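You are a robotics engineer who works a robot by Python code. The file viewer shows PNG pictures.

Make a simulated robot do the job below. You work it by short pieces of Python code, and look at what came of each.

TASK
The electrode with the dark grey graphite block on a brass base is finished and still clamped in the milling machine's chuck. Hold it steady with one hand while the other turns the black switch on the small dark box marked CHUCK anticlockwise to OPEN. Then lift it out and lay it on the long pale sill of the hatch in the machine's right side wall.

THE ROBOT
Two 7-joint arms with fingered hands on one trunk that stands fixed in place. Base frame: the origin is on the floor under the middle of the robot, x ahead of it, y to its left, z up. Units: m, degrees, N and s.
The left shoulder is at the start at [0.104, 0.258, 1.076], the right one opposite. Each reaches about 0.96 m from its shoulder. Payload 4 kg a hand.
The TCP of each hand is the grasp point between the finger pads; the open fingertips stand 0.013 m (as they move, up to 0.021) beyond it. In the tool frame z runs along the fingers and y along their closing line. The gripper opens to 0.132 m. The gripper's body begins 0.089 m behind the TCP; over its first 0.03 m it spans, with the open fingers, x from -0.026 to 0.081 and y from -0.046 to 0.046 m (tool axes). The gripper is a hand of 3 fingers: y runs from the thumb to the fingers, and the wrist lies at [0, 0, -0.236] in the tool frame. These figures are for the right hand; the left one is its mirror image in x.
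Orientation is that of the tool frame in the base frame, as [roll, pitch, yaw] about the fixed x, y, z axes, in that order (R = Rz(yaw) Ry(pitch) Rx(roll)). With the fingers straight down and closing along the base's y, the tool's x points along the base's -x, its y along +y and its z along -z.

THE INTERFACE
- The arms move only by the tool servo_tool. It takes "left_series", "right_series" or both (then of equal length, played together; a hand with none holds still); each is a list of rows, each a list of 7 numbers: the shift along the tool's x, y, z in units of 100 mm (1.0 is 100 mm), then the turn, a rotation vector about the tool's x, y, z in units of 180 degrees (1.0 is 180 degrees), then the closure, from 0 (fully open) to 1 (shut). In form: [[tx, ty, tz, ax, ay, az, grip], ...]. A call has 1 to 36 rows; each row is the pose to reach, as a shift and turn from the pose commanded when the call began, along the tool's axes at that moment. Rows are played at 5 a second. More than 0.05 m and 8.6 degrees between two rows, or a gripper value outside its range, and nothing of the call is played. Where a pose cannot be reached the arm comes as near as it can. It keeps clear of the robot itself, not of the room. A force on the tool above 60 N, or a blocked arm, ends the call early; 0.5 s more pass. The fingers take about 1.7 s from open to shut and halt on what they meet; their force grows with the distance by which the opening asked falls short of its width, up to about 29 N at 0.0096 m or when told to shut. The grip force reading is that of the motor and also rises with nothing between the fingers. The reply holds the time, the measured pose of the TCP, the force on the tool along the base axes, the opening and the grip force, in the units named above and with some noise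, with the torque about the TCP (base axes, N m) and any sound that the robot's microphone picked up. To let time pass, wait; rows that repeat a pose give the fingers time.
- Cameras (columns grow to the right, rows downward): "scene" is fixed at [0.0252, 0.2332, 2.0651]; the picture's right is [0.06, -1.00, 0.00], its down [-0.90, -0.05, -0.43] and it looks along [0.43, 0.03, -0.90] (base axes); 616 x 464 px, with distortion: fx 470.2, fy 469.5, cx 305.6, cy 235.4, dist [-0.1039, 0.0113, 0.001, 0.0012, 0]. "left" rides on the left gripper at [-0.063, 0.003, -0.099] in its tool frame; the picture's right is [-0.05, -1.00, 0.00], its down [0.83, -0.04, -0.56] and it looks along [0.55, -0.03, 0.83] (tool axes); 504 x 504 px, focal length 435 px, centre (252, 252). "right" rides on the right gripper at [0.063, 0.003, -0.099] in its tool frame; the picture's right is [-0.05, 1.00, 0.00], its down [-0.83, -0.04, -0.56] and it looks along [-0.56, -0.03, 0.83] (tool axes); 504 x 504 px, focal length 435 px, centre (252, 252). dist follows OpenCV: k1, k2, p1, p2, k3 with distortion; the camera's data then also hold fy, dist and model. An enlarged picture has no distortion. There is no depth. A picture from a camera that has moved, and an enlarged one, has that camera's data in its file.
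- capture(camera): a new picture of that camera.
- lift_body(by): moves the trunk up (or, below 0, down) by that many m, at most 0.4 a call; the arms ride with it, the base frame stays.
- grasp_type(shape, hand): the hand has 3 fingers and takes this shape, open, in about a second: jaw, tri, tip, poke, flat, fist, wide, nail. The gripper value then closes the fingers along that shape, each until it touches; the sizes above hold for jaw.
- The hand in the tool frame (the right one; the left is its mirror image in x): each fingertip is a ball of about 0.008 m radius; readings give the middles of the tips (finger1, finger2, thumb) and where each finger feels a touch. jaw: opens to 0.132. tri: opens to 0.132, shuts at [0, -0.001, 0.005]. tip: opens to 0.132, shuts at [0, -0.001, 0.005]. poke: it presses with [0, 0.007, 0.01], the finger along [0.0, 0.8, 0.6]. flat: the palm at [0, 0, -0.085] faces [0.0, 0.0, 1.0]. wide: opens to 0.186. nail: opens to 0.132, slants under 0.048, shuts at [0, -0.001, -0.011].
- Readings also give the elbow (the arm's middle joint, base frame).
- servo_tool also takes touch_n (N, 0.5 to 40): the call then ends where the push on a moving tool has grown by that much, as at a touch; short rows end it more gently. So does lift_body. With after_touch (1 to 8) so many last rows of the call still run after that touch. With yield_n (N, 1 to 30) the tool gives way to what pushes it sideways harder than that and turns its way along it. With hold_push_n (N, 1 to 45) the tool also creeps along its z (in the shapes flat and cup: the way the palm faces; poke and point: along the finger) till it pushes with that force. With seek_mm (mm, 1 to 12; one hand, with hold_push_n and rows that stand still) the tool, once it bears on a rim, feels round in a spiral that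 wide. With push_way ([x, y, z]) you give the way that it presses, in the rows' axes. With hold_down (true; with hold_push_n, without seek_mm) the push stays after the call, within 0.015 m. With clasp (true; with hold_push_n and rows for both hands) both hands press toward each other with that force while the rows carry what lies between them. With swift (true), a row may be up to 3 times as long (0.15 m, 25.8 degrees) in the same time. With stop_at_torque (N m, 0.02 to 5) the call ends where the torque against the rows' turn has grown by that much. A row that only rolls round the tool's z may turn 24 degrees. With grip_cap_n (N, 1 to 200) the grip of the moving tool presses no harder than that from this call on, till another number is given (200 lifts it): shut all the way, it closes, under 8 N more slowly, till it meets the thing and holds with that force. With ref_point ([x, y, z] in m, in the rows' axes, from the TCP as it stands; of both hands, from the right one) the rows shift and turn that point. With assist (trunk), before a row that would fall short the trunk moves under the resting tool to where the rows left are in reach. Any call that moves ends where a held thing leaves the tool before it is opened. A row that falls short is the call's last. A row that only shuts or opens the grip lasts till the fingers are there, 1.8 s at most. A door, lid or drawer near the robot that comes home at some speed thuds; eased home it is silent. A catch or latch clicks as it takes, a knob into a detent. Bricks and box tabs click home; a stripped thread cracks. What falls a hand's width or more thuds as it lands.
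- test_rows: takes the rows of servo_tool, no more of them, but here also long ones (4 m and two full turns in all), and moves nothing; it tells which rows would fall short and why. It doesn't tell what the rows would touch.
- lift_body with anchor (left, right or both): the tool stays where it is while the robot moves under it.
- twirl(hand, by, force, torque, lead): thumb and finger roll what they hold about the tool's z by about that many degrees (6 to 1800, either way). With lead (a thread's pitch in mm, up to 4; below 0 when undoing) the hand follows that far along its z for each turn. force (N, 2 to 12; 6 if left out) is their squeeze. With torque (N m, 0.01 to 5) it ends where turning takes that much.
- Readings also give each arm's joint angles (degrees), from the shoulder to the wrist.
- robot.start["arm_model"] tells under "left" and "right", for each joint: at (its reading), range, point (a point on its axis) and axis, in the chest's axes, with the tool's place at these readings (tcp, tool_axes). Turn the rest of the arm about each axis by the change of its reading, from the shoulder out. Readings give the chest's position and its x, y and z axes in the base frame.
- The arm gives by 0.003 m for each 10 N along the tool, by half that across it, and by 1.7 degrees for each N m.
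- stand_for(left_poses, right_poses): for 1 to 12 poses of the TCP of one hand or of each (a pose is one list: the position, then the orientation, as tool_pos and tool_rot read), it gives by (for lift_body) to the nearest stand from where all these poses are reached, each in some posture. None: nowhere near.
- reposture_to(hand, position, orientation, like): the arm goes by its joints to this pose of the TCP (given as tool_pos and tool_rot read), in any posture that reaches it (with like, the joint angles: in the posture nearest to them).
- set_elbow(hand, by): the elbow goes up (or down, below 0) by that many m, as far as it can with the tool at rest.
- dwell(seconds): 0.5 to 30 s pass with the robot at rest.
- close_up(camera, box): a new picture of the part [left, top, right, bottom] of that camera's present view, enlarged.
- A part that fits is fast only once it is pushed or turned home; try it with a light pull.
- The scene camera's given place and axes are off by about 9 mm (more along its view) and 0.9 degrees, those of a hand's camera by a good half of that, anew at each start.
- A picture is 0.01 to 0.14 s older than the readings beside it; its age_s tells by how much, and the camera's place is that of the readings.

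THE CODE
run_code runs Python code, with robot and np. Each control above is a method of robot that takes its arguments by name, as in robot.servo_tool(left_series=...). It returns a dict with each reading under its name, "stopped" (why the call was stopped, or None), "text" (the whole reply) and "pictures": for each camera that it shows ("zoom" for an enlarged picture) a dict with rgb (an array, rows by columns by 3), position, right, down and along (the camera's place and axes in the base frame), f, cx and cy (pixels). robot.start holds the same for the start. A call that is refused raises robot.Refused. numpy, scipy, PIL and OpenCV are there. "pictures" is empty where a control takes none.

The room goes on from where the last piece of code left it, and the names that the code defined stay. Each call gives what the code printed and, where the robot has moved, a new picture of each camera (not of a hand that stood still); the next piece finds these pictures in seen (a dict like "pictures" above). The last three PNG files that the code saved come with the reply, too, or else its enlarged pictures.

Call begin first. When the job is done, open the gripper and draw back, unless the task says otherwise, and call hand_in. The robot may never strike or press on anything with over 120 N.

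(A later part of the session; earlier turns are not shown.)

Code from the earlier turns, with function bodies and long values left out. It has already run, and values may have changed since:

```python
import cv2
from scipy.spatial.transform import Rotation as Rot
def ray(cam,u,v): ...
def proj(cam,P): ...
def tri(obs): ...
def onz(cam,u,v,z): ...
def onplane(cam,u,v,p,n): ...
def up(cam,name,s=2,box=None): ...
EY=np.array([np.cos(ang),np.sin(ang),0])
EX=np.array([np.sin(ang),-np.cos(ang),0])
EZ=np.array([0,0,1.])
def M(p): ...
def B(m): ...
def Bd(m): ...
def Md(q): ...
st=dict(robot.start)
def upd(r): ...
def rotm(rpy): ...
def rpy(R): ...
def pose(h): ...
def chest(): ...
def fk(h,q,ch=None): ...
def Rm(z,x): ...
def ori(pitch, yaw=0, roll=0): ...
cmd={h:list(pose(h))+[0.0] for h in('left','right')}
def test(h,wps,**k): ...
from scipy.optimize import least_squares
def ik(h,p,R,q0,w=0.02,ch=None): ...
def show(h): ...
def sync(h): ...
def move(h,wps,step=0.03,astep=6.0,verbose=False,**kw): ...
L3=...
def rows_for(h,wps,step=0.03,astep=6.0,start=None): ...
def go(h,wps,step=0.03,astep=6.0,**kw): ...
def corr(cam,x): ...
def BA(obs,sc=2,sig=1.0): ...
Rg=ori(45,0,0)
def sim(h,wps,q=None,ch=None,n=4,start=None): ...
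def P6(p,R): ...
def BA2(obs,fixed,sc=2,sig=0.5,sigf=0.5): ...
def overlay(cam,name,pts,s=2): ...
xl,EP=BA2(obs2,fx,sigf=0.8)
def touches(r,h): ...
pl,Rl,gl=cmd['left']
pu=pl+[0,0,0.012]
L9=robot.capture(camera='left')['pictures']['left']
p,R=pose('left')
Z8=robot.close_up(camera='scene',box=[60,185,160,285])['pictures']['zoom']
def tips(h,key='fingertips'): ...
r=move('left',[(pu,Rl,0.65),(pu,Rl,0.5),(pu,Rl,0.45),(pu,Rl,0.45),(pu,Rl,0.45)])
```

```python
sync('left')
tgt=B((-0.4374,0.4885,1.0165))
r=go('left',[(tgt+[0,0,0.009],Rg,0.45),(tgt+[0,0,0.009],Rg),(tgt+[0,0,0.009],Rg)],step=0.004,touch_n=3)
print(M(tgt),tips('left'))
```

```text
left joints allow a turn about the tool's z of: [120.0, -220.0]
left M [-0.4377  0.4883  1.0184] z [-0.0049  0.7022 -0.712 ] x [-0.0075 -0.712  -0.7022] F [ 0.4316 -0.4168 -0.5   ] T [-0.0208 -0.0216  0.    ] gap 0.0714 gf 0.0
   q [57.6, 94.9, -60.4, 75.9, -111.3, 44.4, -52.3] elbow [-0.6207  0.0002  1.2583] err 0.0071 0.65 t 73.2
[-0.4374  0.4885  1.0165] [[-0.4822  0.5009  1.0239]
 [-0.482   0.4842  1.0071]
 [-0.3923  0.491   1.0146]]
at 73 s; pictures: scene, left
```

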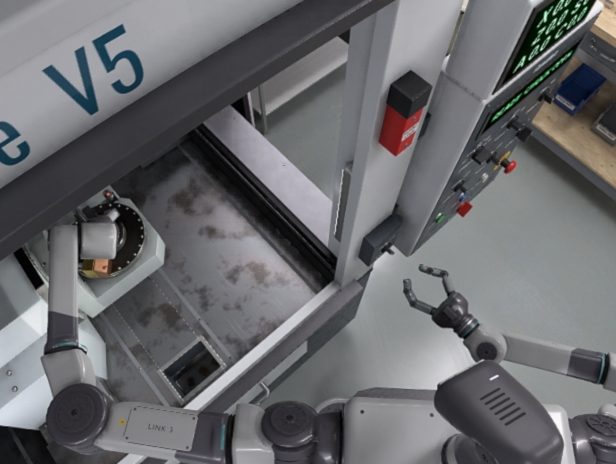

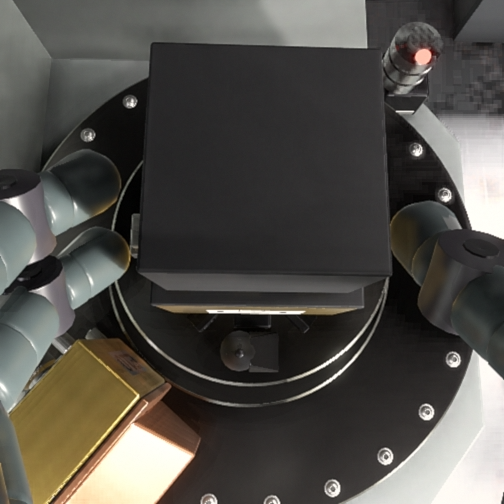

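```python
sync('left')
pg=cmd['left'][0]+Bd([0.0,0,-0.002]);Rc=ori(45.2)
r=move('left',[(pg,Rc,0.45),(pg,Rc,0.45),(pg,Rc,0.55),(pg,Rc,0.62),(pg,Rc,0.67),(pg,Rc,0.72),(pg,Rc,1.0),(pg,Rc,1.0),(pg,Rc,1.0),(pg,Rc,1.0)])
def rep(r,h='left'):
    p,R=pose(h)
    print('  z',M(p),'meanF',Md(np.array(r.get(h+'_mean force',[np.nan]*3))),'T',Md(np.array(r[h+'_torque'])),'gap',r[h+'_finger_gap'],'gf',r[h+'_gripper_force'],'touch',r.get(h+'_touch'))
rep(r);print(tips('left'))
def q_move(h,wps,step=0.03,astep=6.0,**kw):
    rows,end=rows_for(h,wps,step,astep)
    r=upd(robot.servo_tool(**{h+'_series':rows},**kw));cmd[h]=list(end)
    extra=[l for l in r['text'].split('\n') if not l.startswith(('left_','right_','time','chest','trunk travel','left joints','right joints'))]
    if extra: print(extra)
    if r['stopped']: print('STOPPED',r['stopped'])
    return r
for i in range(1,5):
    pi=pg+[0,0,0.001*i]
    r=q_move('left',[(pi,Rc)]*4);rep(r)
    if r['stopped'] or r['left_mean force'][2]<-18: break
```

```text
left joints allow a turn about the tool's z of: [120.0, -220.0]
left M [-0.4366  0.4896  1.0174] z [-0.0023  0.7071 -0.7071] x [-0.0012 -0.7071 -0.7071] F [ 0.3449  0.5011 -0.7   ] T [0.0136 0.0285 0.    ] gap 0.0466 gf 29.4
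   q [57.4, 95.0, -60.5, 76.0, -111.5, 43.8, -51.8] elbow [-0.6202 -0.0001  1.2607] err 0.002 0.25 t 76.7
  z [-0.4366  0.4896  1.0174] meanF [0.1221 0.2992 0.02  ] T [0.0136 0.0285 0.    ] gap 0.0466 gf 29.4 touch [[-0.012, 0.027, 0.0048], [0.0108, 0.026, 0.0045], [-0.0005, -0.0257, 0.0033]]
[[-0.4683  0.5017  1.0223]
 [-0.4678  0.4846  1.0052]
 [-0.4065  0.4918  1.0156]]
  z [-0.4369  0.4892  1.0176] meanF [ 0.9549  1.2048 -2.83  ] T [-0.0149  0.0422  0.02  ] gap 0.0466 gf 29.5 touch [[-0.0118, 0.0268, 0.0052], [0.0111, 0.026, 0.0051], [0.0003, -0.0247, 0.0032]]
  z [-0.4377  0.4883  1.0172] meanF [ 0.4206  1.4288 -6.2   ] T [-0.0566 -0.001   0.03  ] gap 0.0466 gf 29.6 touch [[-0.0127, 0.0271, 0.0048], [0.0106, 0.0269, 0.0046], [-0.0005, -0.0247, 0.0031]]
  z [-0.4377  0.4883  1.0174] meanF [-0.2765  1.254  -7.53  ] T [-0.0213  0.0067  0.03  ] gap 0.0466 gf 29.0 touch [[-0.0126, 0.0272, 0.0054], [0.0107, 0.0267, 0.0048], [0.0002, -0.025, 0.0029]]
  z [-0.4395  0.4878  1.0192] meanF [-0.1013  1.7521 -8.11  ] T [-0.0139 -0.0144  0.01  ] gap 0.0465 gf 29.2 touch [[-0.0118, 0.0267, 0.0051], [0.0111, 0.0262, 0.0051], [-0.0003, -0.0248, 0.0035]]
at 80 s; pictures: scene, left
```

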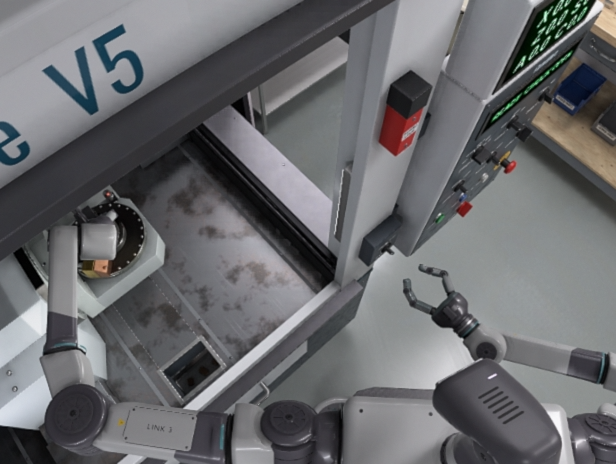

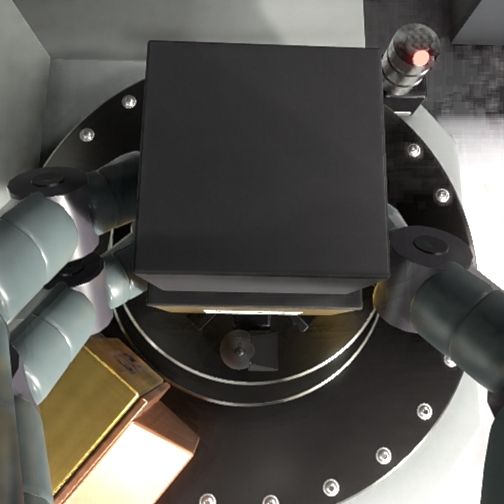

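```python
def edge_track(cam):
    g=cv2.cvtColor(np.ascontiguousarray(cam['rgb']).astype('uint8'),cv2.COLOR_RGB2GRAY).astype(float)
    g=cv2.GaussianBlur(g,(0,0),1)
    col=g[20:140,230:290].mean(1);top=20+np.argmax(-np.diff(col))
    col=g[250:330,230:290].mean(1);d=np.diff(col)
    row=g[50:62,120:200].mean(0);left=120+np.argmax(-np.diff(row))
    lab=250+np.argmax(col)
    return top,left,lab
print(edge_track(seen['left']))
pc=cmd['left'][0].copy()
for i in range(6):
    F=np.array(r['left_mean force']);lat=np.array([F[0],F[1],0])*0.00015
    pc=pc+[0,0,0.001]+lat
    r=q_move('left',[(pc,Rc)]*4);rep(r)
    cam=robot.capture(camera='left')['pictures']['left'];print('   ',edge_track(cam))
    if r['stopped'] or r['left_mean force'][2]<-13: break
```

```text
(np.int64(43), np.int64(146), np.int64(312))
  z [-0.4372  0.4874  1.021 ] meanF [ 0.0921  1.2039 -8.44  ] T [0. 0. 0.] gap 0.0465 gf 29.0 touch [[-0.0127, 0.0277, 0.0043], [0.0109, 0.0257, 0.0055], [0.0006, -0.0236, 0.0024]]
    (np.int64(43), np.int64(146), np.int64(312))
  z [-0.4379  0.4879  1.0213] meanF [-0.1098  1.0235 -8.34  ] T [ 0.0074 -0.0211  0.02  ] gap 0.0465 gf 28.8 touch [[-0.0126, 0.0271, 0.0054], [0.0111, 0.026, 0.0053], [-0.0003, -0.0248, 0.0031]]
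    (np.int64(43), np.int64(146), np.int64(312))
  z [-0.4375  0.4878  1.0225] meanF [-0.6338  0.6537 -8.11  ] T [-0.0079  0.0494  0.01  ] gap 0.0465 gf 28.4 touch [[-0.0128, 0.0272, 0.0047], [0.0103, 0.0267, 0.0053], [0.0009, -0.0249, 0.0026]]
    (np.int64(42), np.int64(146), np.int64(312))
  z [-0.4383  0.4897  1.0218] meanF [-0.0903  0.3096 -8.18  ] T [-0.0144  0.0139  0.01  ] gap 0.0465 gf 28.9 touch [[-0.0122, 0.027, 0.0046], [0.0111, 0.0261, 0.0053], [0.0003, -0.0249, 0.0031]]
    (np.int64(41), np.int64(146), np.int64(313))
  z [-0.4379  0.4904  1.0232] meanF [ 0.3982  0.2828 -8.3   ] T [-0.0489 -0.0362  0.    ] gap 0.0465 gf 28.8 touch [[-0.0123, 0.0275, 0.005], [0.0111, 0.0255, 0.0057], [0.0004, -0.0246, 0.0023]]
    (np.int64(41), np.int64(146), np.int64(313))
  z [-0.4388  0.4889  1.0245] meanF [-0.1568 -0.3351 -8.18  ] T [-0.0635 -0.0082  0.01  ] gap 0.0465 gf 29.9 touch [[-0.0118, 0.0267, 0.0053], [0.0107, 0.0254, 0.0049], [-0.0003, -0.0252, 0.0029]]
    (np.int64(41), np.int64(146), np.int64(313))
at 86 s; pictures: scene, left
```

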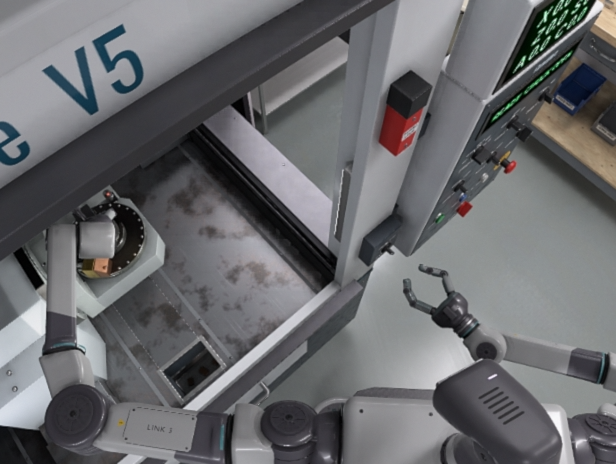

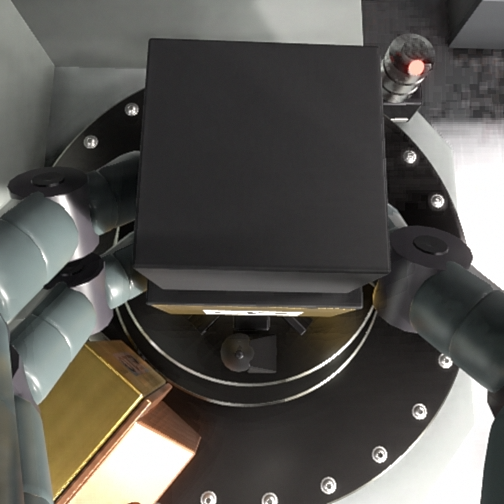

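```python
for i in range(16):
    F=np.array(r['left_mean force']);lat=np.array([F[0],F[1],0])*0.0002
    pc=pc+[0,0,0.002]+lat
    r=q_move('left',[(pc,Rc)]+[(pc,Rc)]*3,step=0.001)
    cam=robot.capture(camera='left')['pictures']['left'];et=edge_track(cam)
    print(M(pose('left')[0]),Md(np.array(r['left_mean force'])),r['left_finger_gap'],[int(x) for x in et])
    if r['stopped'] or r['left_mean force'][2]<-10.5 or r['left_finger_gap']<0.0455: break
rep(r)
```

```text
[-0.4361  0.4891  1.026 ] [-0.3398  0.4255 -8.72  ] 0.0465 [42, 146, 312]
[-0.4384  0.4887  1.0281] [ 0.3096  0.4934 -8.31  ] 0.0465 [42, 146, 312]
[-0.4363  0.4887  1.0312] [-0.1481  0.3793 -8.18  ] 0.0465 [42, 146, 312]
[-0.4385  0.4887  1.033 ] [-0.4259  0.4947 -8.29  ] 0.0465 [42, 146, 312]
[-0.439   0.4893  1.033 ] [ 0.646  -0.1372 -8.13  ] 0.0465 [42, 146, 312]
[-0.4376  0.4875  1.0376] [-0.3671 -0.0347 -8.28  ] 0.0465 [42, 146, 312]
[-0.4372  0.4905  1.0395] [-0.9575  0.5632 -7.87  ] 0.0459 [42, 147, 312]
[-0.4376  0.4899  1.0432] [ 0.2476 -0.0028 -8.32  ] 0.0459 [42, 146, 312]
[-0.4374  0.4893  1.0448] [-0.1203  0.4081 -8.22  ] 0.0459 [42, 146, 312]
[-0.4378  0.4887  1.0458] [ 0.0243  0.2267 -8.27  ] 0.0459 [42, 146, 312]
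[-0.4377  0.4892  1.0493] [-0.17   -0.3919 -8.4   ] 0.0459 [42, 147, 313]
[-0.4395  0.4905  1.0509] [-0.0891 -0.1642 -8.53  ] 0.0459 [42, 147, 313]
[-0.4383  0.4883  1.053 ] [ 0.0233  0.2833 -7.72  ] 0.0459 [42, 147, 312]
[-0.4378  0.4895  1.0556] [ 0.0044 -0.2545 -8.46  ] 0.0459 [42, 147, 313]
[-0.4373  0.4901  1.0577] [ 0.1047  0.0796 -8.45  ] 0.0459 [42, 147, 313]
[-0.4382  0.4889  1.0585] [-0.3868 -0.127  -8.07  ] 0.0459 [42, 147, 313]
  z [-0.4382  0.4889  1.0585] meanF [-0.3868 -0.127  -8.07  ] T [-0.0357  0.0206  0.01  ] gap 0.0459 gf 28.9 touch [[-0.0117, 0.0272, 0.0054], [0.0112, 0.0256, 0.0047], [0.0003, -0.0255, 0.0024]]
at 107 s; pictures: scene, left
```

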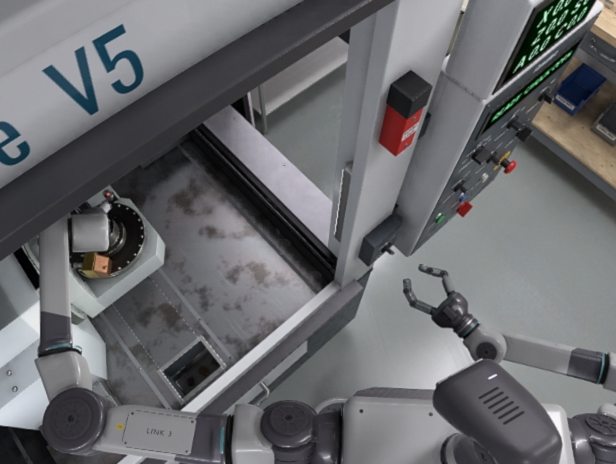

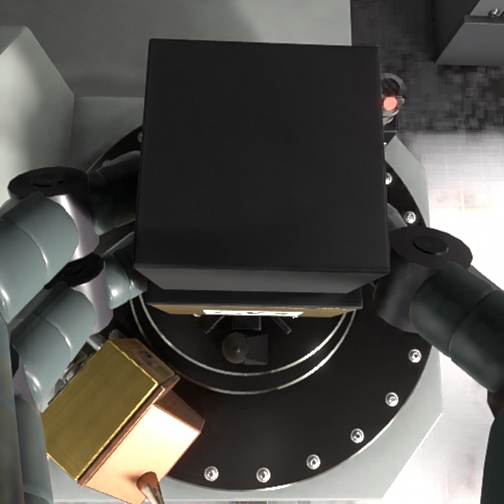

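```python
for dz in (0.012,0.05):
    pc=pc+[0,0,dz]
    r=q_move('left',[(pc,Rc)]*4,step=0.002 if dz<0.02 else 0.004);rep(r)
    if r['stopped'] or r['left_mean force'][2]<-10.5 or r['left_finger_gap']<0.0452: raise SystemExit
cam=robot.capture(camera='left')['pictures']['left'];print(edge_track(cam))
show('left')
def lay(yaw,extra=0): return ori(135.2+extra,180+yaw)
print(Md(lay(-20)[:,2]),Md(lay(-20)[:,0]))
wpA=[(B((-0.30,0.44,1.12)),ori(50,0)),(B((-0.2,0.36,1.06)),ori(88,0))]
for sgn in (1,-1):
    print('sgn',sgn)
    wp=wpA+[(B((-0.18,0.35,1.03)),ori(90,sgn*80)),(B((-0.16,0.35,1.0)),ori(95,160 if sgn>0 else -160)),(B((-0.1,0.42,0.96)),lay(-20)),(B((0.078,0.44,0.93)),lay(-20)),(B((0.078,0.44,0.877)),lay(-20))]
    sim('left',wp,n=2)
```

```text
z [-0.4372  0.4899  1.0719] meanF [ 0.1655  0.2433 -8.14  ] T [-0.0566 -0.001   0.03  ] gap 0.0459 gf 28.3 touch [[-0.0118, 0.027, 0.0056], [0.0117, 0.0263, 0.0044], [0.0004, -0.0248, 0.0033]]
  z [-0.4385  0.4911  1.1221] meanF [ 0.0245 -0.1905 -8.28  ] T [-0.0566 -0.001  -0.02  ] gap 0.0459 gf 28.4 touch [[-0.0128, 0.0272, 0.0048], [0.0114, 0.0259, 0.0055], [-0.0003, -0.025, 0.0027]]
(np.int64(42), np.int64(147), np.int64(313))
left M [-0.4385  0.4911  1.1221] z [-0.001   0.7034 -0.7108] x [-0.0025 -0.7108 -0.7034] F [-0.1365 -0.2853 -8.4   ] T [-0.0566 -0.001  -0.02  ] gap 0.0459 gf 28.4
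   q [61.9, 95.9, -50.3, 75.9, -109.6, 57.0, -59.7] elbow [-0.6269 -0.0044  1.2662] err 0.0024 0.18 t 111.8
[ 0.2427  0.6668 -0.7046] [0.241  0.6621 0.7096]
sgn 1
[  64.   90.  -48.   81. -117.   66.  -52.] 0.0 elb [-0.6027  0.0159  1.2512] wr [-0.369   0.3054  1.2949] 0.55
[  68.   82.  -47.   84. -122.   76.  -47.] 0.0 elb [-0.5721  0.0392  1.2337] wr [-0.3     0.2881  1.3012] 0.54
[  73.   71.  -47.   74. -117.   92.  -51.] 0.0 elb [-0.5156  0.069   1.2154] wr [-0.25    0.3154  1.3107] 0.577
[  77.   59.  -49.   60. -113.  105.  -53.] 0.0 elb [-0.4497  0.0886  1.2037] wr [-0.2     0.3519  1.2963] 0.623
[  74.   57.  -46.   59. -114.  105.  -12.] 0.0 elb [-0.4414  0.0889  1.194 ] wr [-0.1886  0.351   1.2814] 0.625
[  72.   56.  -43.   59. -116.  105.   28.] 0.0 elb [-0.4345  0.0882  1.1831] wr [-0.1801  0.35    1.2664] 0.626
[  67.   55.  -40.   62. -117.  102.   70.] 0.0 elb [-0.4374  0.0848  1.1696] wr [-0.1771  0.3416  1.2512] 0.619
[  64.   54.  -36.   64. -121.  100.  111.] 0.0 elb [-0.4357  0.0817  1.1561] wr [-0.1671  0.3306  1.2355] 0.612
[  56.   58.  -35.   75. -127.   80.  118.] 0.0 elb [-0.4633  0.0708  1.1402] wr [-0.1643  0.2907  1.1941] 0.578
[  49.   58.  -36.   80. -141.   60.  129.] 0.0 elb [-0.4747  0.0607  1.1216] wr [-0.1574  0.2623  1.1266] 0.565
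[  58.   44.  -39.   66. -149.   60.  128.] 0.0 elb [-0.3851  0.0685  1.1062] wr [-0.0684  0.2723  1.1116] 0.617
[  67.   28.  -41.   44. -156.   55.  125.] 0.0 elb [-0.2825  0.0591  1.1207] wr [0.0206 0.2823 1.0966] 0.677
[  66.   26.  -41.   41. -157.   51.  126.] 0.0 elb [-0.2769  0.0545  1.1145] wr [0.0206 0.2823 1.0701] 0.684
[  66.   25.  -41.   37. -158.   48.  126.] 0.0 elb [-0.2689  0.0495  1.1097] wr [0.0206 0.2823 1.0436] 0.691
sgn -1
[  64.   90.  -48.   81. -117.   66.  -52.] 0.0 elb [-0.6027  0.0159  1.2512] wr [-0.369   0.3054  1.2949] 0.55
[  68.   82.  -47.   84. -122.   76.  -47.] 0.0 elb [-0.5721  0.0392  1.2337] wr [-0.3     0.2881  1.3012] 0.54
[  73.   71.  -47.   74. -117.   92.  -51.] 0.0 elb [-0.5156  0.069   1.2154] wr [-0.25    0.3154  1.3107] 0.577
[  77.   59.  -49.   60. -113.  105.  -53.] 0.0 elb [-0.4497  0.0886  1.2037] wr [-0.2     0.3519  1.2963] 0.623
[  76.   59.  -51.   59. -111.  103.  -91.] 0.0 elb [-0.4465  0.0889  1.2012] wr [-0.1915  0.351   1.2814] 0.624
[  77.   58.  -53.   59. -110.  102. -131.] 0.0 elb [-0.4404  0.0898  1.199 ] wr [-0.1799  0.3501  1.2664] 0.626
[  77.   57.  -57.   59. -110.  100. -169.] 0.0 elb [-0.4354  0.0905  1.1981] wr [-0.1629  0.3416  1.2512] 0.624
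[ 126.   59. -135.   84.  -90.   70. -172.] 10.69 elb [-0.4554  0.0803  1.3256] wr [-0.1313  0.2288  1.2126] 0.534
[ 128.   51. -147.   87. -110.   50. -172.] 8.93 elb [-0.4221  0.0811  1.3445] wr [-0.131   0.2048  1.1443] 0.522
[ 121.   50. -147.   84. -136.   36. -172.] 4.98 elb [-0.4093  0.088   1.3242] wr [-0.1564  0.2294  1.085 ] 0.547
[ 115.   36. -147.   71. -127.   32. -172.] 4.7 elb [-0.3238  0.0858  1.3179] wr [-0.0799  0.2372  1.0765] 0.591
[ 108.   24. -147.   56. -120.   29. -172.] 6.11 elb [-0.2503  0.0696  1.2888] wr [-0.0069  0.2355  1.0571] 0.635
[ 104.   23. -147.   53. -120.   28. -172.] 5.76 elb [-0.2432  0.0685  1.2716] wr [-0.0071  0.2375  1.0349] 0.644
[ 101.   22. -147.   50. -119.   26. -172.] 5.49 elb [-0.2363  0.0663  1.2534] wr [-0.0074  0.239   1.0122] 0.653
at 112 s; pictures: scene, left
```

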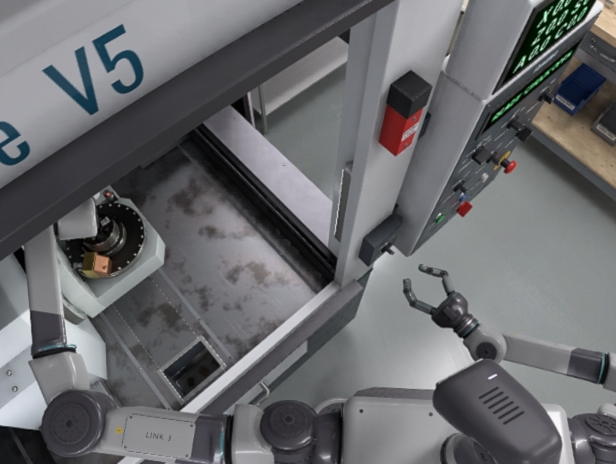

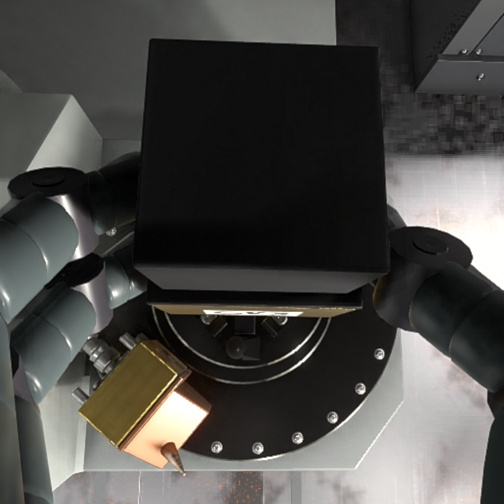

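```python
r=go('left',[(B((-0.30,0.44,1.12)),ori(50,0)),(B((-0.2,0.36,1.06)),ori(88,0))]+[(B((-0.2,0.36,1.06)),ori(88,0))]*3,step=0.012,astep=2.5)
rep(r)
cam=robot.capture(camera='left')['pictures']['left'];print(edge_track(cam))
Z9=robot.close_up(camera='scene',box=[60,150,260,320])['pictures']['zoom'];up(Z9,'z9.png',1.5)
```

```text
left joints allow a turn about the tool's z of: [120.0, -230.0]
left M [-0.2013  0.3595  1.06  ] z [ 0.0001  0.0349 -0.9994] x [-0.0017 -0.9994 -0.0349] F [ 1.0642 -0.1936 -7.4   ] T [-0.0779  0.0057  0.03  ] gap 0.0461 gf 29.0
   q [74.4, 59.9, -45.8, 62.0, -113.6, 105.6, -51.9] elbow [-0.4554  0.0857  1.2004] err 0.0014 0.1 t 118.3
  z [-0.2013  0.3595  1.06  ] meanF [ 0.3295  0.1684 -8.17  ] T [-0.0779  0.0057  0.03  ] gap 0.0461 gf 29.0 touch [[-0.0122, 0.027, 0.0047], [0.0112, 0.0262, 0.0051], [-0.0008, -0.0255, 0.0029]]
(np.int64(38), np.int64(148), np.int64(311))
at 118 s; pictures: scene, left, z9.png
```

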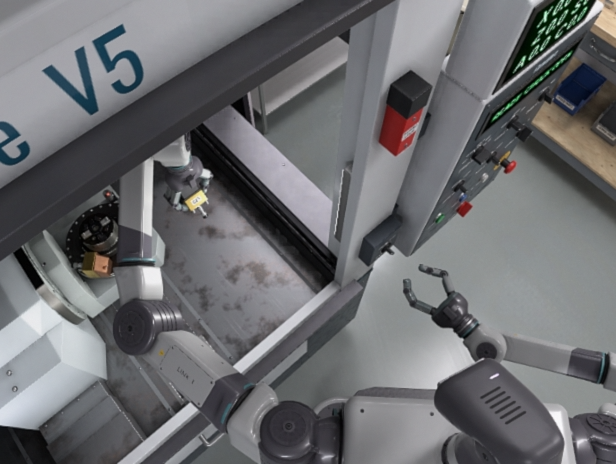

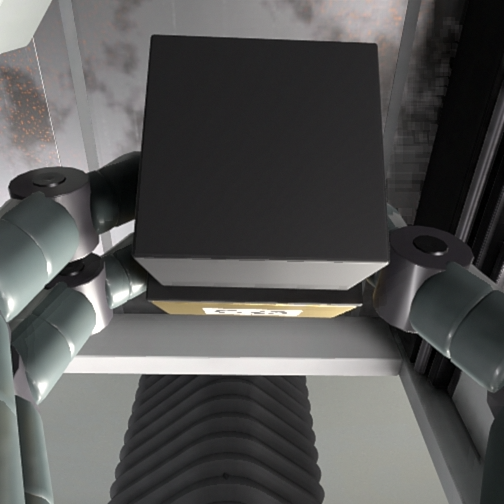

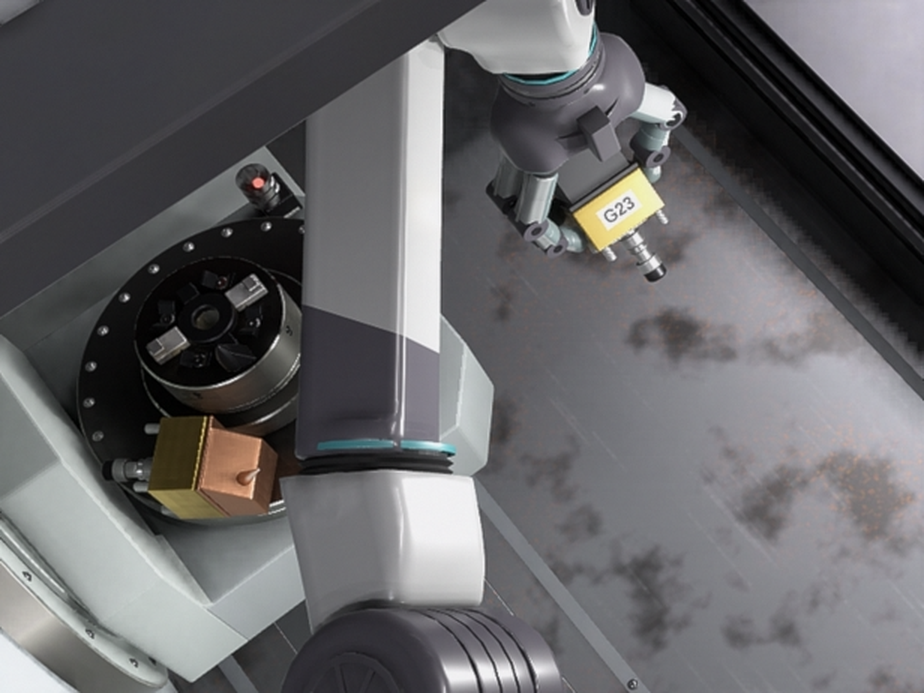

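```python
def ok(r):
    rep(r);cam=robot.capture(camera='left')['pictures']['left'];print([int(x) for x in edge_track(cam)])
    if r['stopped'] or r['left_finger_gap']<0.045 or r['left_mean force'][2]>-7: raise RuntimeError('check')
    return cam
w=[(B((-0.18,0.35,1.03)),ori(88,80)),(B((-0.16,0.35,1.0)),ori(90,160))]
r=go('left',w+[w[-1]]*3,step=0.012,astep=5.1) if False else None
r=go('left',[w[0]]*4,step=0.012,astep=4);ok(r)
r=go('left',[w[1]]*4,step=0.012,astep=4);ok(r)
r=go('left',[(B((-0.1,0.42,0.96)),lay(-20,-4))]*4,step=0.012,astep=2.5);L10=ok(r)
up(L10,'l10.png',2)
```

```text
left joints allow a turn about the tool's z of: [200.0, -150.0]
left M [-0.1805  0.3488  1.0306] z [-0.033   0.004  -0.9994] x [ 0.9843 -0.1736 -0.0332] F [-0.6449  0.4838 -8.5   ] T [ 0.0149 -0.0422  0.01  ] gap 0.0461 gf 28.6
   q [70.8, 55.6, -42.3, 60.7, -117.7, 106.8, 29.0] elbow [-0.4326  0.0907  1.1816] err 0.0015 0.14 t 123.0
  z [-0.1805  0.3488  1.0306] meanF [ 0.0908  0.0652 -8.39  ] T [ 0.0149 -0.0422  0.01  ] gap 0.0461 gf 28.6 touch [[-0.0116, 0.0256, 0.0049], [0.0112, 0.0257, 0.0052], [-0.0005, -0.0246, 0.0034]]
[37, 149, 310]
left joints allow a turn about the tool's z of: [280.0, -70.0]
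left M [-0.1613  0.35    1.0002] z [-0.0039 -0.0004 -1.    ] x [ 0.3486  0.9373 -0.0017] F [-0.2084 -0.2158 -8.4   ] T [0.0208 0.0216 0.    ] gap 0.0461 gf 28.6
   q [66.0, 52.1, -36.5, 59.2, -121.3, 104.7, 108.2] elbow [-0.422   0.0831  1.1621] err 0.0014 0.46 t 127.9
  z [-0.1613  0.35    1.0002] meanF [-0.0305  0.1268 -8.18  ] T [0.0208 0.0216 0.    ] gap 0.0461 gf 28.6 touch [[-0.012, 0.0264, 0.0051], [0.0108, 0.0262, 0.0048], [-0.0002, -0.0251, 0.0033]]
[36, 151, 310]
left joints allow a turn about the tool's z of: [310.0, -70.0]
left M [-0.1006  0.4168  0.9617] z [ 0.2262  0.6214 -0.7501] x [0.2602 0.7035 0.6613] F [-0.4143 -0.573  -7.8   ] T [ 0.0499 -0.0203 -0.04  ] gap 0.0461 gf 29.2
   q [49.9, 57.8, -35.7, 79.0, -138.1, 63.5, 126.1] elbow [-0.4713  0.0627  1.129 ] err 0.0036 0.3 t 132.0
  z [-0.1006  0.4168  0.9617] meanF [ 0.005   0.1203 -8.29  ] T [ 0.0499 -0.0203 -0.04  ] gap 0.0461 gf 29.2 touch [[-0.0123, 0.0262, 0.0054], [0.0117, 0.0263, 0.0049], [-0.0002, -0.0246, 0.0024]]
[27, 152, 309]
at 132 s; pictures: scene, left, l10.png
```

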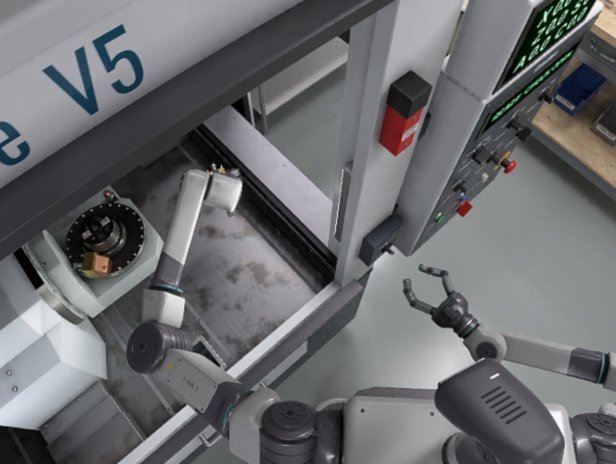

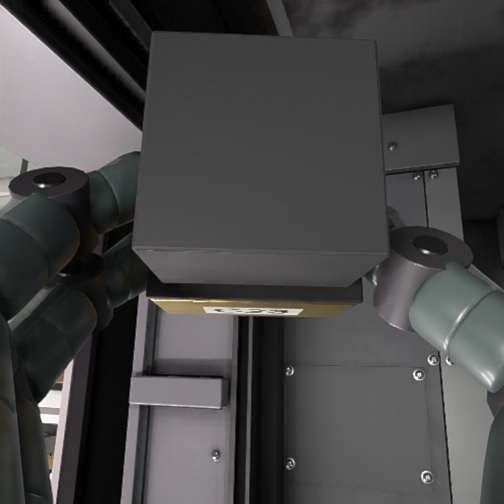

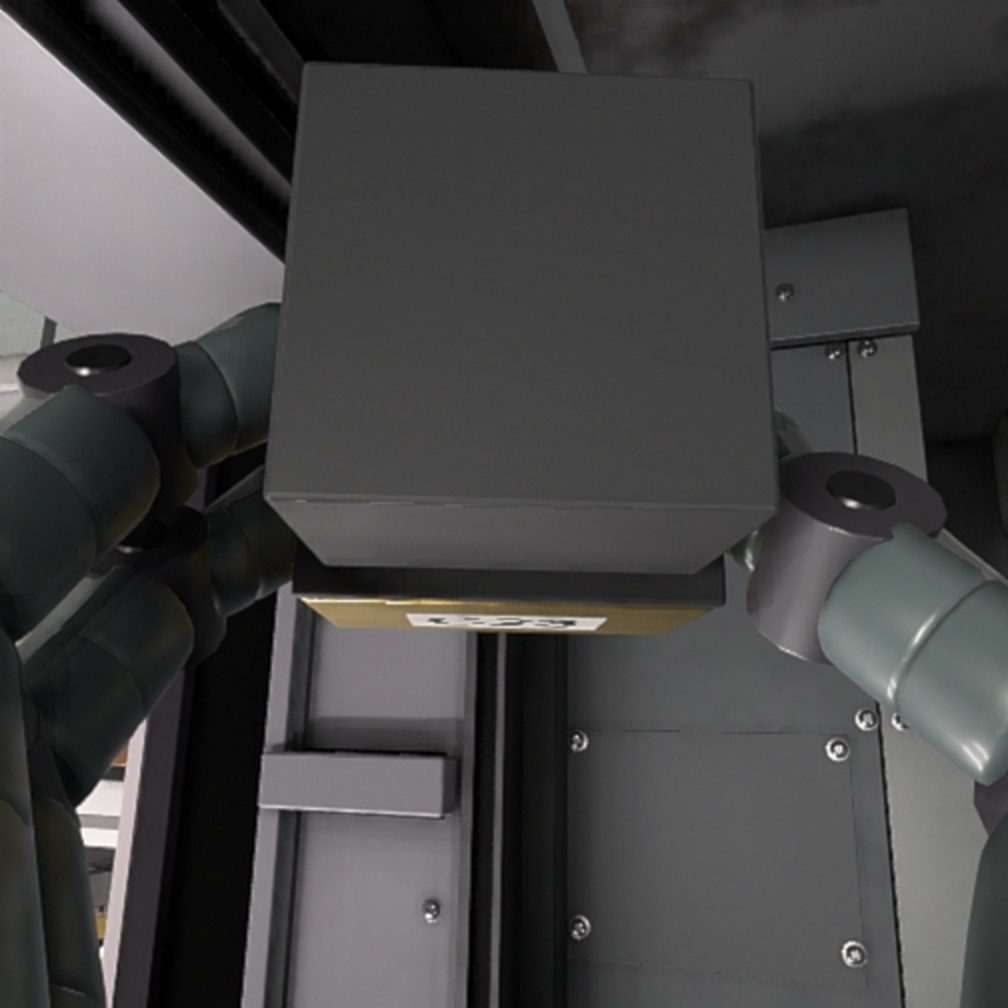

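```python
h_=0.0216;b_=0.0253
model={'tbl':(-h_,h_,0.063),'tbr':(h_,h_,0.063),'tfr':(h_,-h_,0.063),'tfl':(-h_,-h_,0.063),'btfl':(-b_,-b_,0.0297),'btfr':(b_,-b_,0.0297),'bbfl':(-b_,-b_,0),'bbfr':(b_,-b_,0)}
def pnp(cam,px,R_init,p_init):
    c=corr(cam,xl)
    def f(x):
        R=R_init@Rot.from_rotvec(x[3:]).as_matrix()
        return np.concatenate([proj(c,x[:3]+R@np.array(model[k]))*2-px[k] for k in px])
    s=least_squares(f,np.r_[p_init,0,0,0]);print('rms px',np.sqrt(np.mean(s.fun**2)))
    return s.x[:3],R_init@Rot.from_rotvec(s.x[3:]).as_matrix()
Re0=np.column_stack([EX,EY,EZ]);pe0=B((-0.437,0.4962,0.993))
# check with the standing electrode
pp,RR=pnp(L9,{'tbl':(339,197),'tbr':(725,213),'tfr':(735,596),'tfl':(318,578),'btfl':(325,637),'btfr':(693,646),'bbfl':(356,645),'bbfr':(651,653)},Re0,pe0)
print(M(pp),Md(RR[:,2]))
p,R=pose('left')
Rin=R@Rc.T@Re0;pin=p+R@Rc.T@(pe0-pg)
pe,Re=pnp(L10,{'tbl':(304,63),'tbr':(755,81),'tfr':(779,510),'tfl':(265,494),'btfl':(296,594),'btfr':(722,607),'bbfl':(343,629),'bbfr':(667,635)},Rin,pin)
print(M(pe),'axis',Md(Re[:,2]),'x',Md(Re[:,0]),'y',Md(Re[:,1]));print('unslipped',M(pin),Md(Rin[:,2]))
print('TCP in electrode',Re.T@(p-pe))
```

```text
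rms px 1.8087189418112033
[-0.4351  0.4975  0.9938] [-0.0092  0.0034  1.    ]
rms px 2.136207170124752
[-0.0917  0.4405  0.9518] axis [-0.3295 -0.9441 -0.0013] x [-0.9441  0.3295  0.0072] y [-0.0064  0.0036 -1.    ]
unslipped [-0.0933  0.4385  0.9522] [-0.3438 -0.9367  0.0663]
TCP in electrode [ 0.0006 -0.01    0.0252]
at 132 s; pictures: none, as the robot has not moved
```

```python
Rlay=cmd['left'][1]
w=[(B((0.0,0.42,0.95)),Rlay),(B((0.076,0.42,0.93)),Rlay)]
r=go('left',w+[w[-1]]*3,step=0.01);L11=ok(r)
up(L11,'l11.png',2)
Z10=robot.close_up(camera='scene',box=[190,90,360,290])['pictures']['zoom'];up(Z10,'z10.png',1.5)
```

```text
left joints allow a turn about the tool's z of: [310.0, -50.0]
left M [0.0755 0.4166 0.9325] z [ 0.2246  0.6206 -0.7513] x [0.2594 0.7051 0.66  ] F [ 0.5582  0.4341 -8.2   ] T [ 0.0638 -0.006  -0.02  ] gap 0.046 gf 28.4
   q [68.0, 31.4, -47.3, 50.6, -149.6, 60.5, 128.4] elbow [-0.2984  0.0642  1.1255] err 0.0043 0.19 t 136.5
  z [0.0755 0.4166 0.9325] meanF [ 0.2726  0.1816 -8.48  ] T [ 0.0638 -0.006  -0.02  ] gap 0.046 gf 28.4 touch [[-0.012, 0.0263, 0.0054], [0.0109, 0.0259, 0.005], [0.0004, -0.0249, 0.0025]]
[34, 149, 312]
at 137 s; pictures: scene, left, l11.png, z10.png
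```

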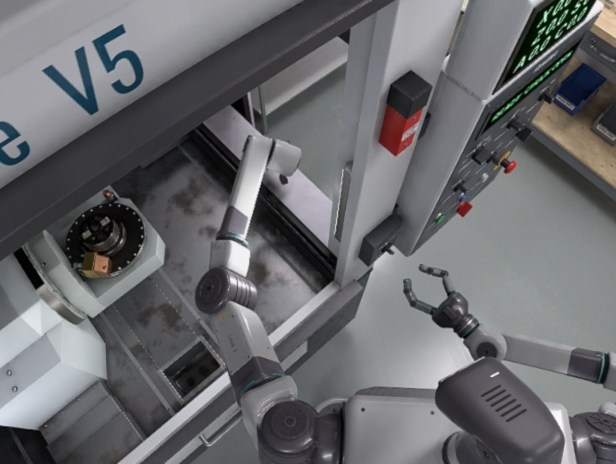

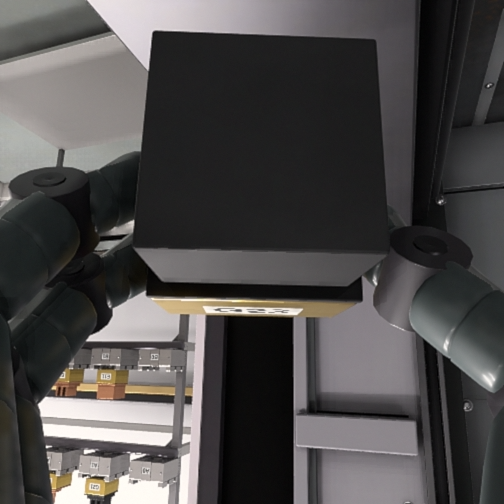

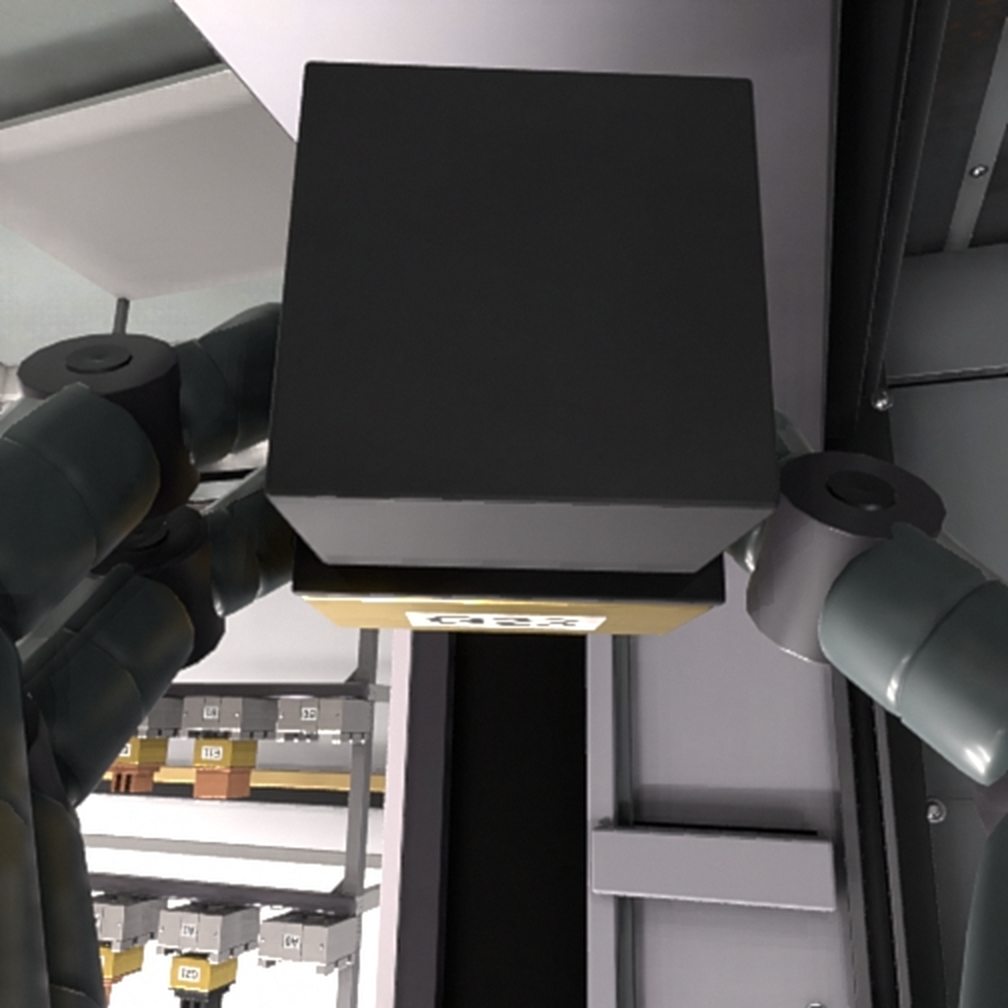

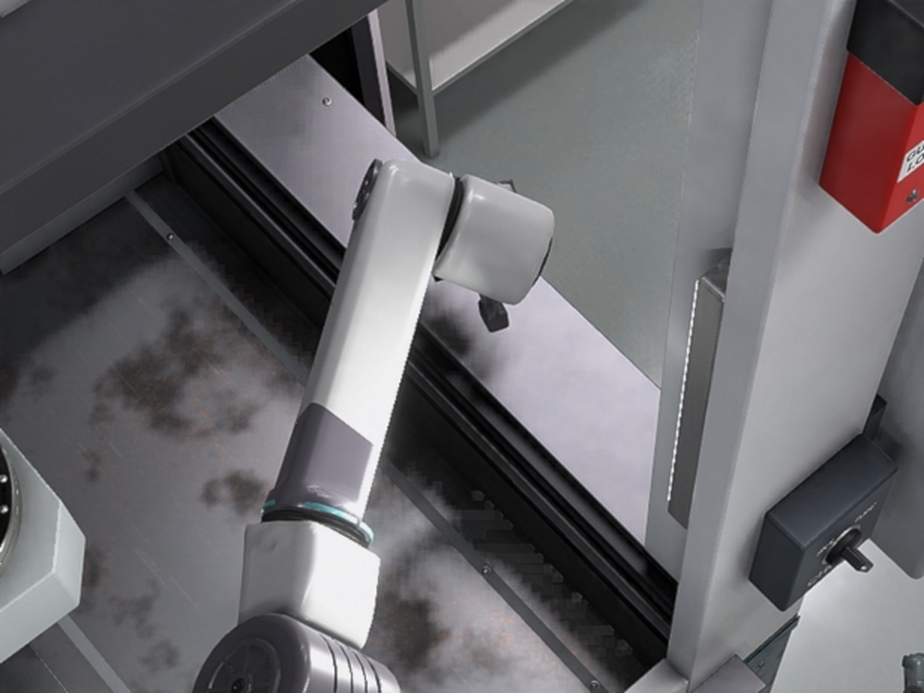

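```python
c11=corr(L11,xl);c3=corr(L3,xl)
for z in (0.845,0.85,0.855):
    print(z,'L11',[np.round(M(onz(c11,u/2,v/2,z))[:2],3) for u,v in [(176,0),(294,138),(838,0),(823,445)]])
    print(z,'L3 ',[np.round(M(onz(c3,u/2,v/2,z))[:2],3) for u,v in [(345,295),(530,386),(1006,622),(228,347),(1006,803)]])
```

```text
0.845 L11 [array([0.135, 0.409]), array([0.135, 0.446]), array([0.029, 0.441]), array([0.025, 0.682])]
0.845 L3  [array([0.129, 0.718]), array([0.134, 0.526]), array([0.143, 0.184]), array([0.017, 0.726]), array([0.028, 0.15 ])]
0.85 L11 [array([0.132, 0.405]), array([0.131, 0.44 ]), array([0.03 , 0.436]), array([0.026, 0.666])]
0.85 L3  [array([0.123, 0.711]), array([0.129, 0.522]), array([0.137, 0.185]), array([0.013, 0.72 ]), array([0.024, 0.15 ])]
0.855 L11 [array([0.128, 0.401]), array([0.127, 0.434]), array([0.03, 0.43]), array([0.027, 0.651])]
0.855 L3  [array([0.118, 0.705]), array([0.123, 0.517]), array([0.132, 0.185]), array([0.009, 0.713]), array([0.02 , 0.151])]
at 137 s; pictures: none, as the robot has not moved
```

```python
pc=cmd['left'][0]+Bd([0.003,0,-0.028])
r=go('left',[(pc,Rlay)]*4,step=0.005,touch_n=4);rep(r)
assert not r['stopped']
for i in range(30):
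    pc=pc+[0,0,-0.0015]
    r=q_move('left',[(pc,Rlay)]*4)
    Fz=r['left_mean force'][2]
    print(M(pose('left')[0]),Md(np.array(r['left_mean force'])),Md(np.array(r['left_torque'])))
    if r['stopped'] or Fz>-3: break
rep(r)
```

```text
left joints allow a turn about the tool's z of: [310.0, -50.0]
left M [0.0791 0.4189 0.9034] z [ 0.2251  0.6218 -0.7501] x [0.259  0.704  0.6613] F [-0.9179 -0.0867 -8.5   ] T [0.0211 0.0074 0.03  ] gap 0.046 gf 28.7
   q [68.7, 30.3, -51.9, 46.4, -147.8, 56.2, 129.8] elbow [-0.2913  0.0617  1.1284] err 0.0018 0.26 t 138.7
  z [0.0791 0.4189 0.9034] meanF [-0.0935  0.0903 -8.17  ] T [0.0211 0.0074 0.03  ] gap 0.046 gf 28.7 touch [[-0.0119, 0.0259, 0.0056], [0.0111, 0.0259, 0.0047], [-0.0002, -0.0245, 0.0027]]
[0.0795 0.417  0.9021] [ 0.0657 -0.1191 -8.09  ] [0.0069 0.0072 0.01  ]
[0.08   0.4192 0.9003] [ 0.1213  0.3416 -8.25  ] [0.0419 0.029  0.02  ]
[0.0799 0.4177 0.8978] [ 0.034   0.0784 -8.24  ] [ 0.0005 -0.0283  0.02  ]
[0.0791 0.4176 0.8981] [-0.1238 -0.2002 -8.65  ] [ 0.0208  0.0216 -0.04  ]
[0.079  0.4187 0.8955] [-0.1377  0.1885 -8.18  ] [ 0.0357 -0.0206  0.02  ]
[0.0783 0.4184 0.8943] [-0.1337 -0.0377 -8.11  ] [ 0.0355 -0.0065 -0.01  ]
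[0.0778 0.4188 0.8916] [ 0.0853 -0.0268 -8.28  ] [ 0.0216 -0.0208 -0.01  ]
[0.0787 0.4165 0.8905] [ 0.2474  0.4145 -7.99  ] [0.0067 0.0213 0.01  ]
[0.0791 0.4172 0.8891] [ 0.0032 -0.1838 -7.95  ] [0.0139 0.0144 0.02  ]
[0.0791 0.4181 0.8874] [ 0.2235  0.1595 -8.34  ] [ 0.0213 -0.0067 -0.02  ]
[0.0798 0.4178 0.8869] [-0.2681  0.3701 -7.88  ] [ 0.0285 -0.0136 -0.01  ]
[0.0798 0.4172 0.8857] [-0.0628 -0.0506 -8.46  ] [ 0.0288 -0.0278  0.02  ]
[0.0794 0.4161 0.8816] [-0.0571  0.0273 -8.73  ] [ 0.0429 -0.0275  0.04  ]
[0.0786 0.4155 0.8815] [-0.16   -0.1513 -7.8   ] [ 0.0146 -0.028   0.01  ]
[0.0788 0.4176 0.8788] [-0.0377  0.5368 -8.36  ] [ 0.0357 -0.0206  0.01  ]
[0.0779 0.4179 0.8788] [-0.3574  0.2201 -8.31  ] [ 0.0144 -0.0139 -0.02  ]
[0.0791 0.4182 0.8762] [-0.0836  0.3309 -8.06  ] [ 0.0146 -0.028   0.01  ]
[0.0791 0.4182 0.8752] [-0.0189 -0.1347 -8.46  ] [0.0283 0.0005 0.01  ]
[0.079  0.4168 0.8745] [ 0.0891  0.1642 -8.09  ] [0.0067 0.0213 0.02  ]
[0.0798 0.4167 0.8737] [ 0.22   -0.0457 -7.91  ] [ 0.0496 -0.0062 -0.03  ]
[0.0799 0.4176 0.8698] [-0.0211 -0.0074 -8.33  ] [ 0.0074 -0.0211  0.03  ]
[0.0788 0.4185 0.8697] [-0.4249  0.4381 -6.65  ] [ 0.0345  0.0501 -0.03  ]
[0.0791 0.418  0.8698] [ 0.3848  0.6432 -4.71  ] [ 0.0203  0.0499 -0.01  ]
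[0.0791 0.418  0.8695] [0.5664 0.3706 0.22  ] [0.0278 0.0288 0.01  ]
  z [0.0791 0.418  0.8695] meanF [0.5664 0.3706 0.22  ] T [0.0278 0.0288 0.01  ] gap 0.0456 gf 29.4 touch [[-0.0115, 0.0262, 0.0047], [0.0105, 0.0257, 0.0049], [-0.0001, -0.0244, 0.0042]]
at 161 s; pictures: scene, left
```

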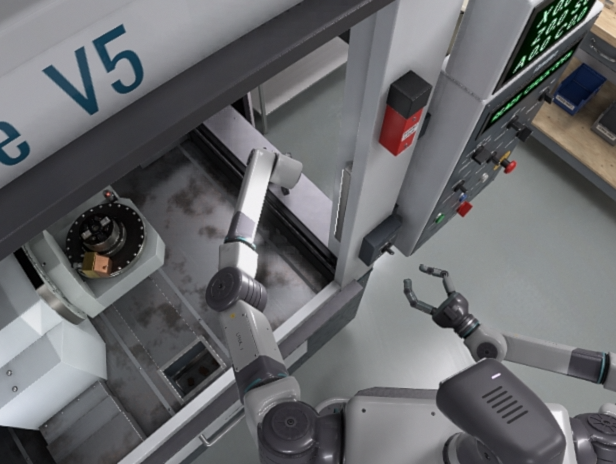

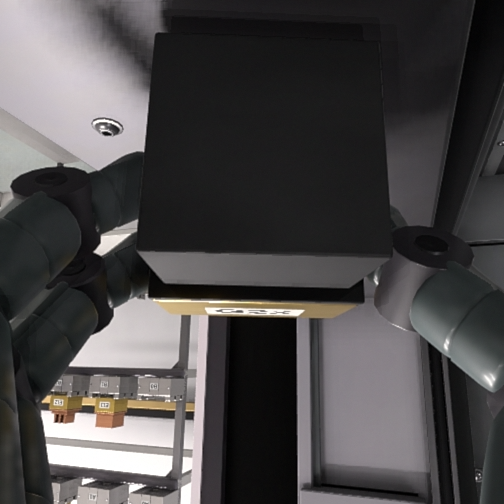

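```python
c12=corr(seen['left'],xl)
print('screw',[(M(P),e) for P,e in [tri([(c12,107,127),(c3,658/2,478/2)])]])
print([np.round(M(onz(c11,u/2,v/2,0.835))[:2],3) for u,v in [(176,0),(294,138),(838,0),(823,445)]])
print([np.round(M(onz(c12,u,v,0.835))[:2],3) for u,v in [(0,107),(75,165),(476,0),(435,225)]])
r=move('left',[(pc,Rlay,g) for g in (0.8,0.72,0.68,0.66,0.64,0.62,0.58,0.52,0.45,0.4,0.4,0.4)])
print(tips('left'),r.get('left_touch'),r.get('left_mean force'))
```

```text
screw [(array([0.1201, 0.4034, 0.8376]), [0.0001, 0.0001])]
[array([0.143, 0.417]), array([0.143, 0.457]), array([0.028, 0.452]), array([0.023, 0.713])]
[array([0.145, 0.39 ]), array([0.149, 0.425]), array([0.029, 0.389]), array([0.026, 0.528])]
left joints allow a turn about the tool's z of: [310.0, -50.0]
left M [0.0791 0.4184 0.8695] z [ 0.2267  0.6212 -0.7501] x [0.259  0.704  0.6613] F [-0.4912 -0.2207  0.2   ] T [-0.0211 -0.0074 -0.01  ] gap 0.0771 gf 0.1
   q [67.2, 28.4, -52.0, 42.1, -148.7, 52.1, 129.8] elbow [-0.2814  0.0529  1.1172] err 0.0039 0.25 t 166.2
[[0.1214 0.3974 0.857 ]
 [0.1269 0.4141 0.8736]
 [0.0335 0.4371 0.8667]] None [0.08, -0.18, -1.39]
at 166 s; pictures: scene, left
```

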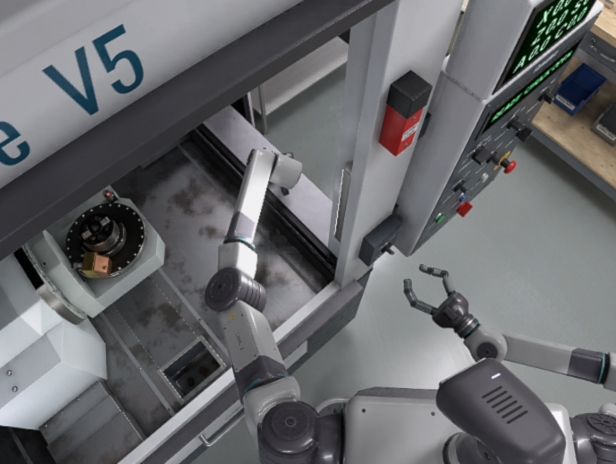

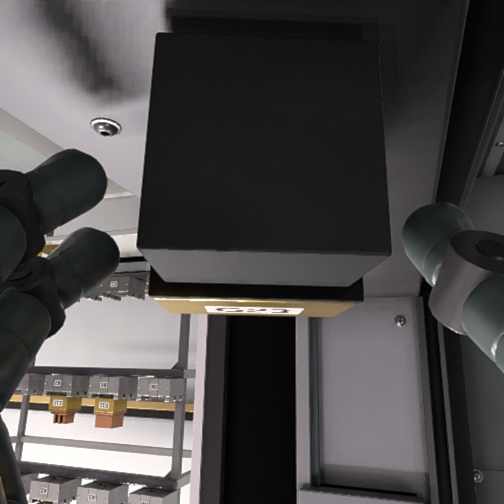

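```python
r=go('left',[(pc+Bd([0,-0.005,0.04]),Rlay),(pc+Bd([0,-0.01,0.11]),Rlay)],step=0.008)
r=go('left',[(B((-0.08,0.37,1.03)),Rlay,0.0),(B((-0.2,0.28,1.08)),ori(110,160),0.0)],step=0.02,astep=4)
Z11=robot.close_up(camera='scene',box=[220,110,330,220])['pictures']['zoom'];up(Z11,'z11.png',1.5)
```

```text
left joints allow a turn about the tool's z of: [310.0, -50.0]
left M [0.0787 0.4077 0.9768] z [ 0.2267  0.6212 -0.7501] x [0.259  0.704  0.6613] F [-0.2281  0.9154 -0.7   ] T [-0.0069 -0.0072  0.01  ] gap 0.0771 gf 0.1
   q [72.0, 33.7, -51.1, 54.6, -146.1, 64.9, 129.9] elbow [-0.3071  0.0769  1.1498] err 0.0025 0.25 t 169.6
left joints allow a turn about the tool's z of: [300.0, -40.0]
left M [-0.2006  0.278   1.0824] z [ 0.1203  0.3202 -0.9397] x [0.326  0.8813 0.342 ] F [-0.5582 -0.4341 -0.1   ] T [ 0.0144 -0.0139  0.04  ] gap 0.1317 gf 0.0
   q [60.0, 79.0, -39.7, 98.5, -106.9, 90.6, 127.9] elbow [-0.5591  0.0463  1.2191] err 0.0032 0.35 t 174.0
at 174 s; pictures: scene, left, z11.png
```

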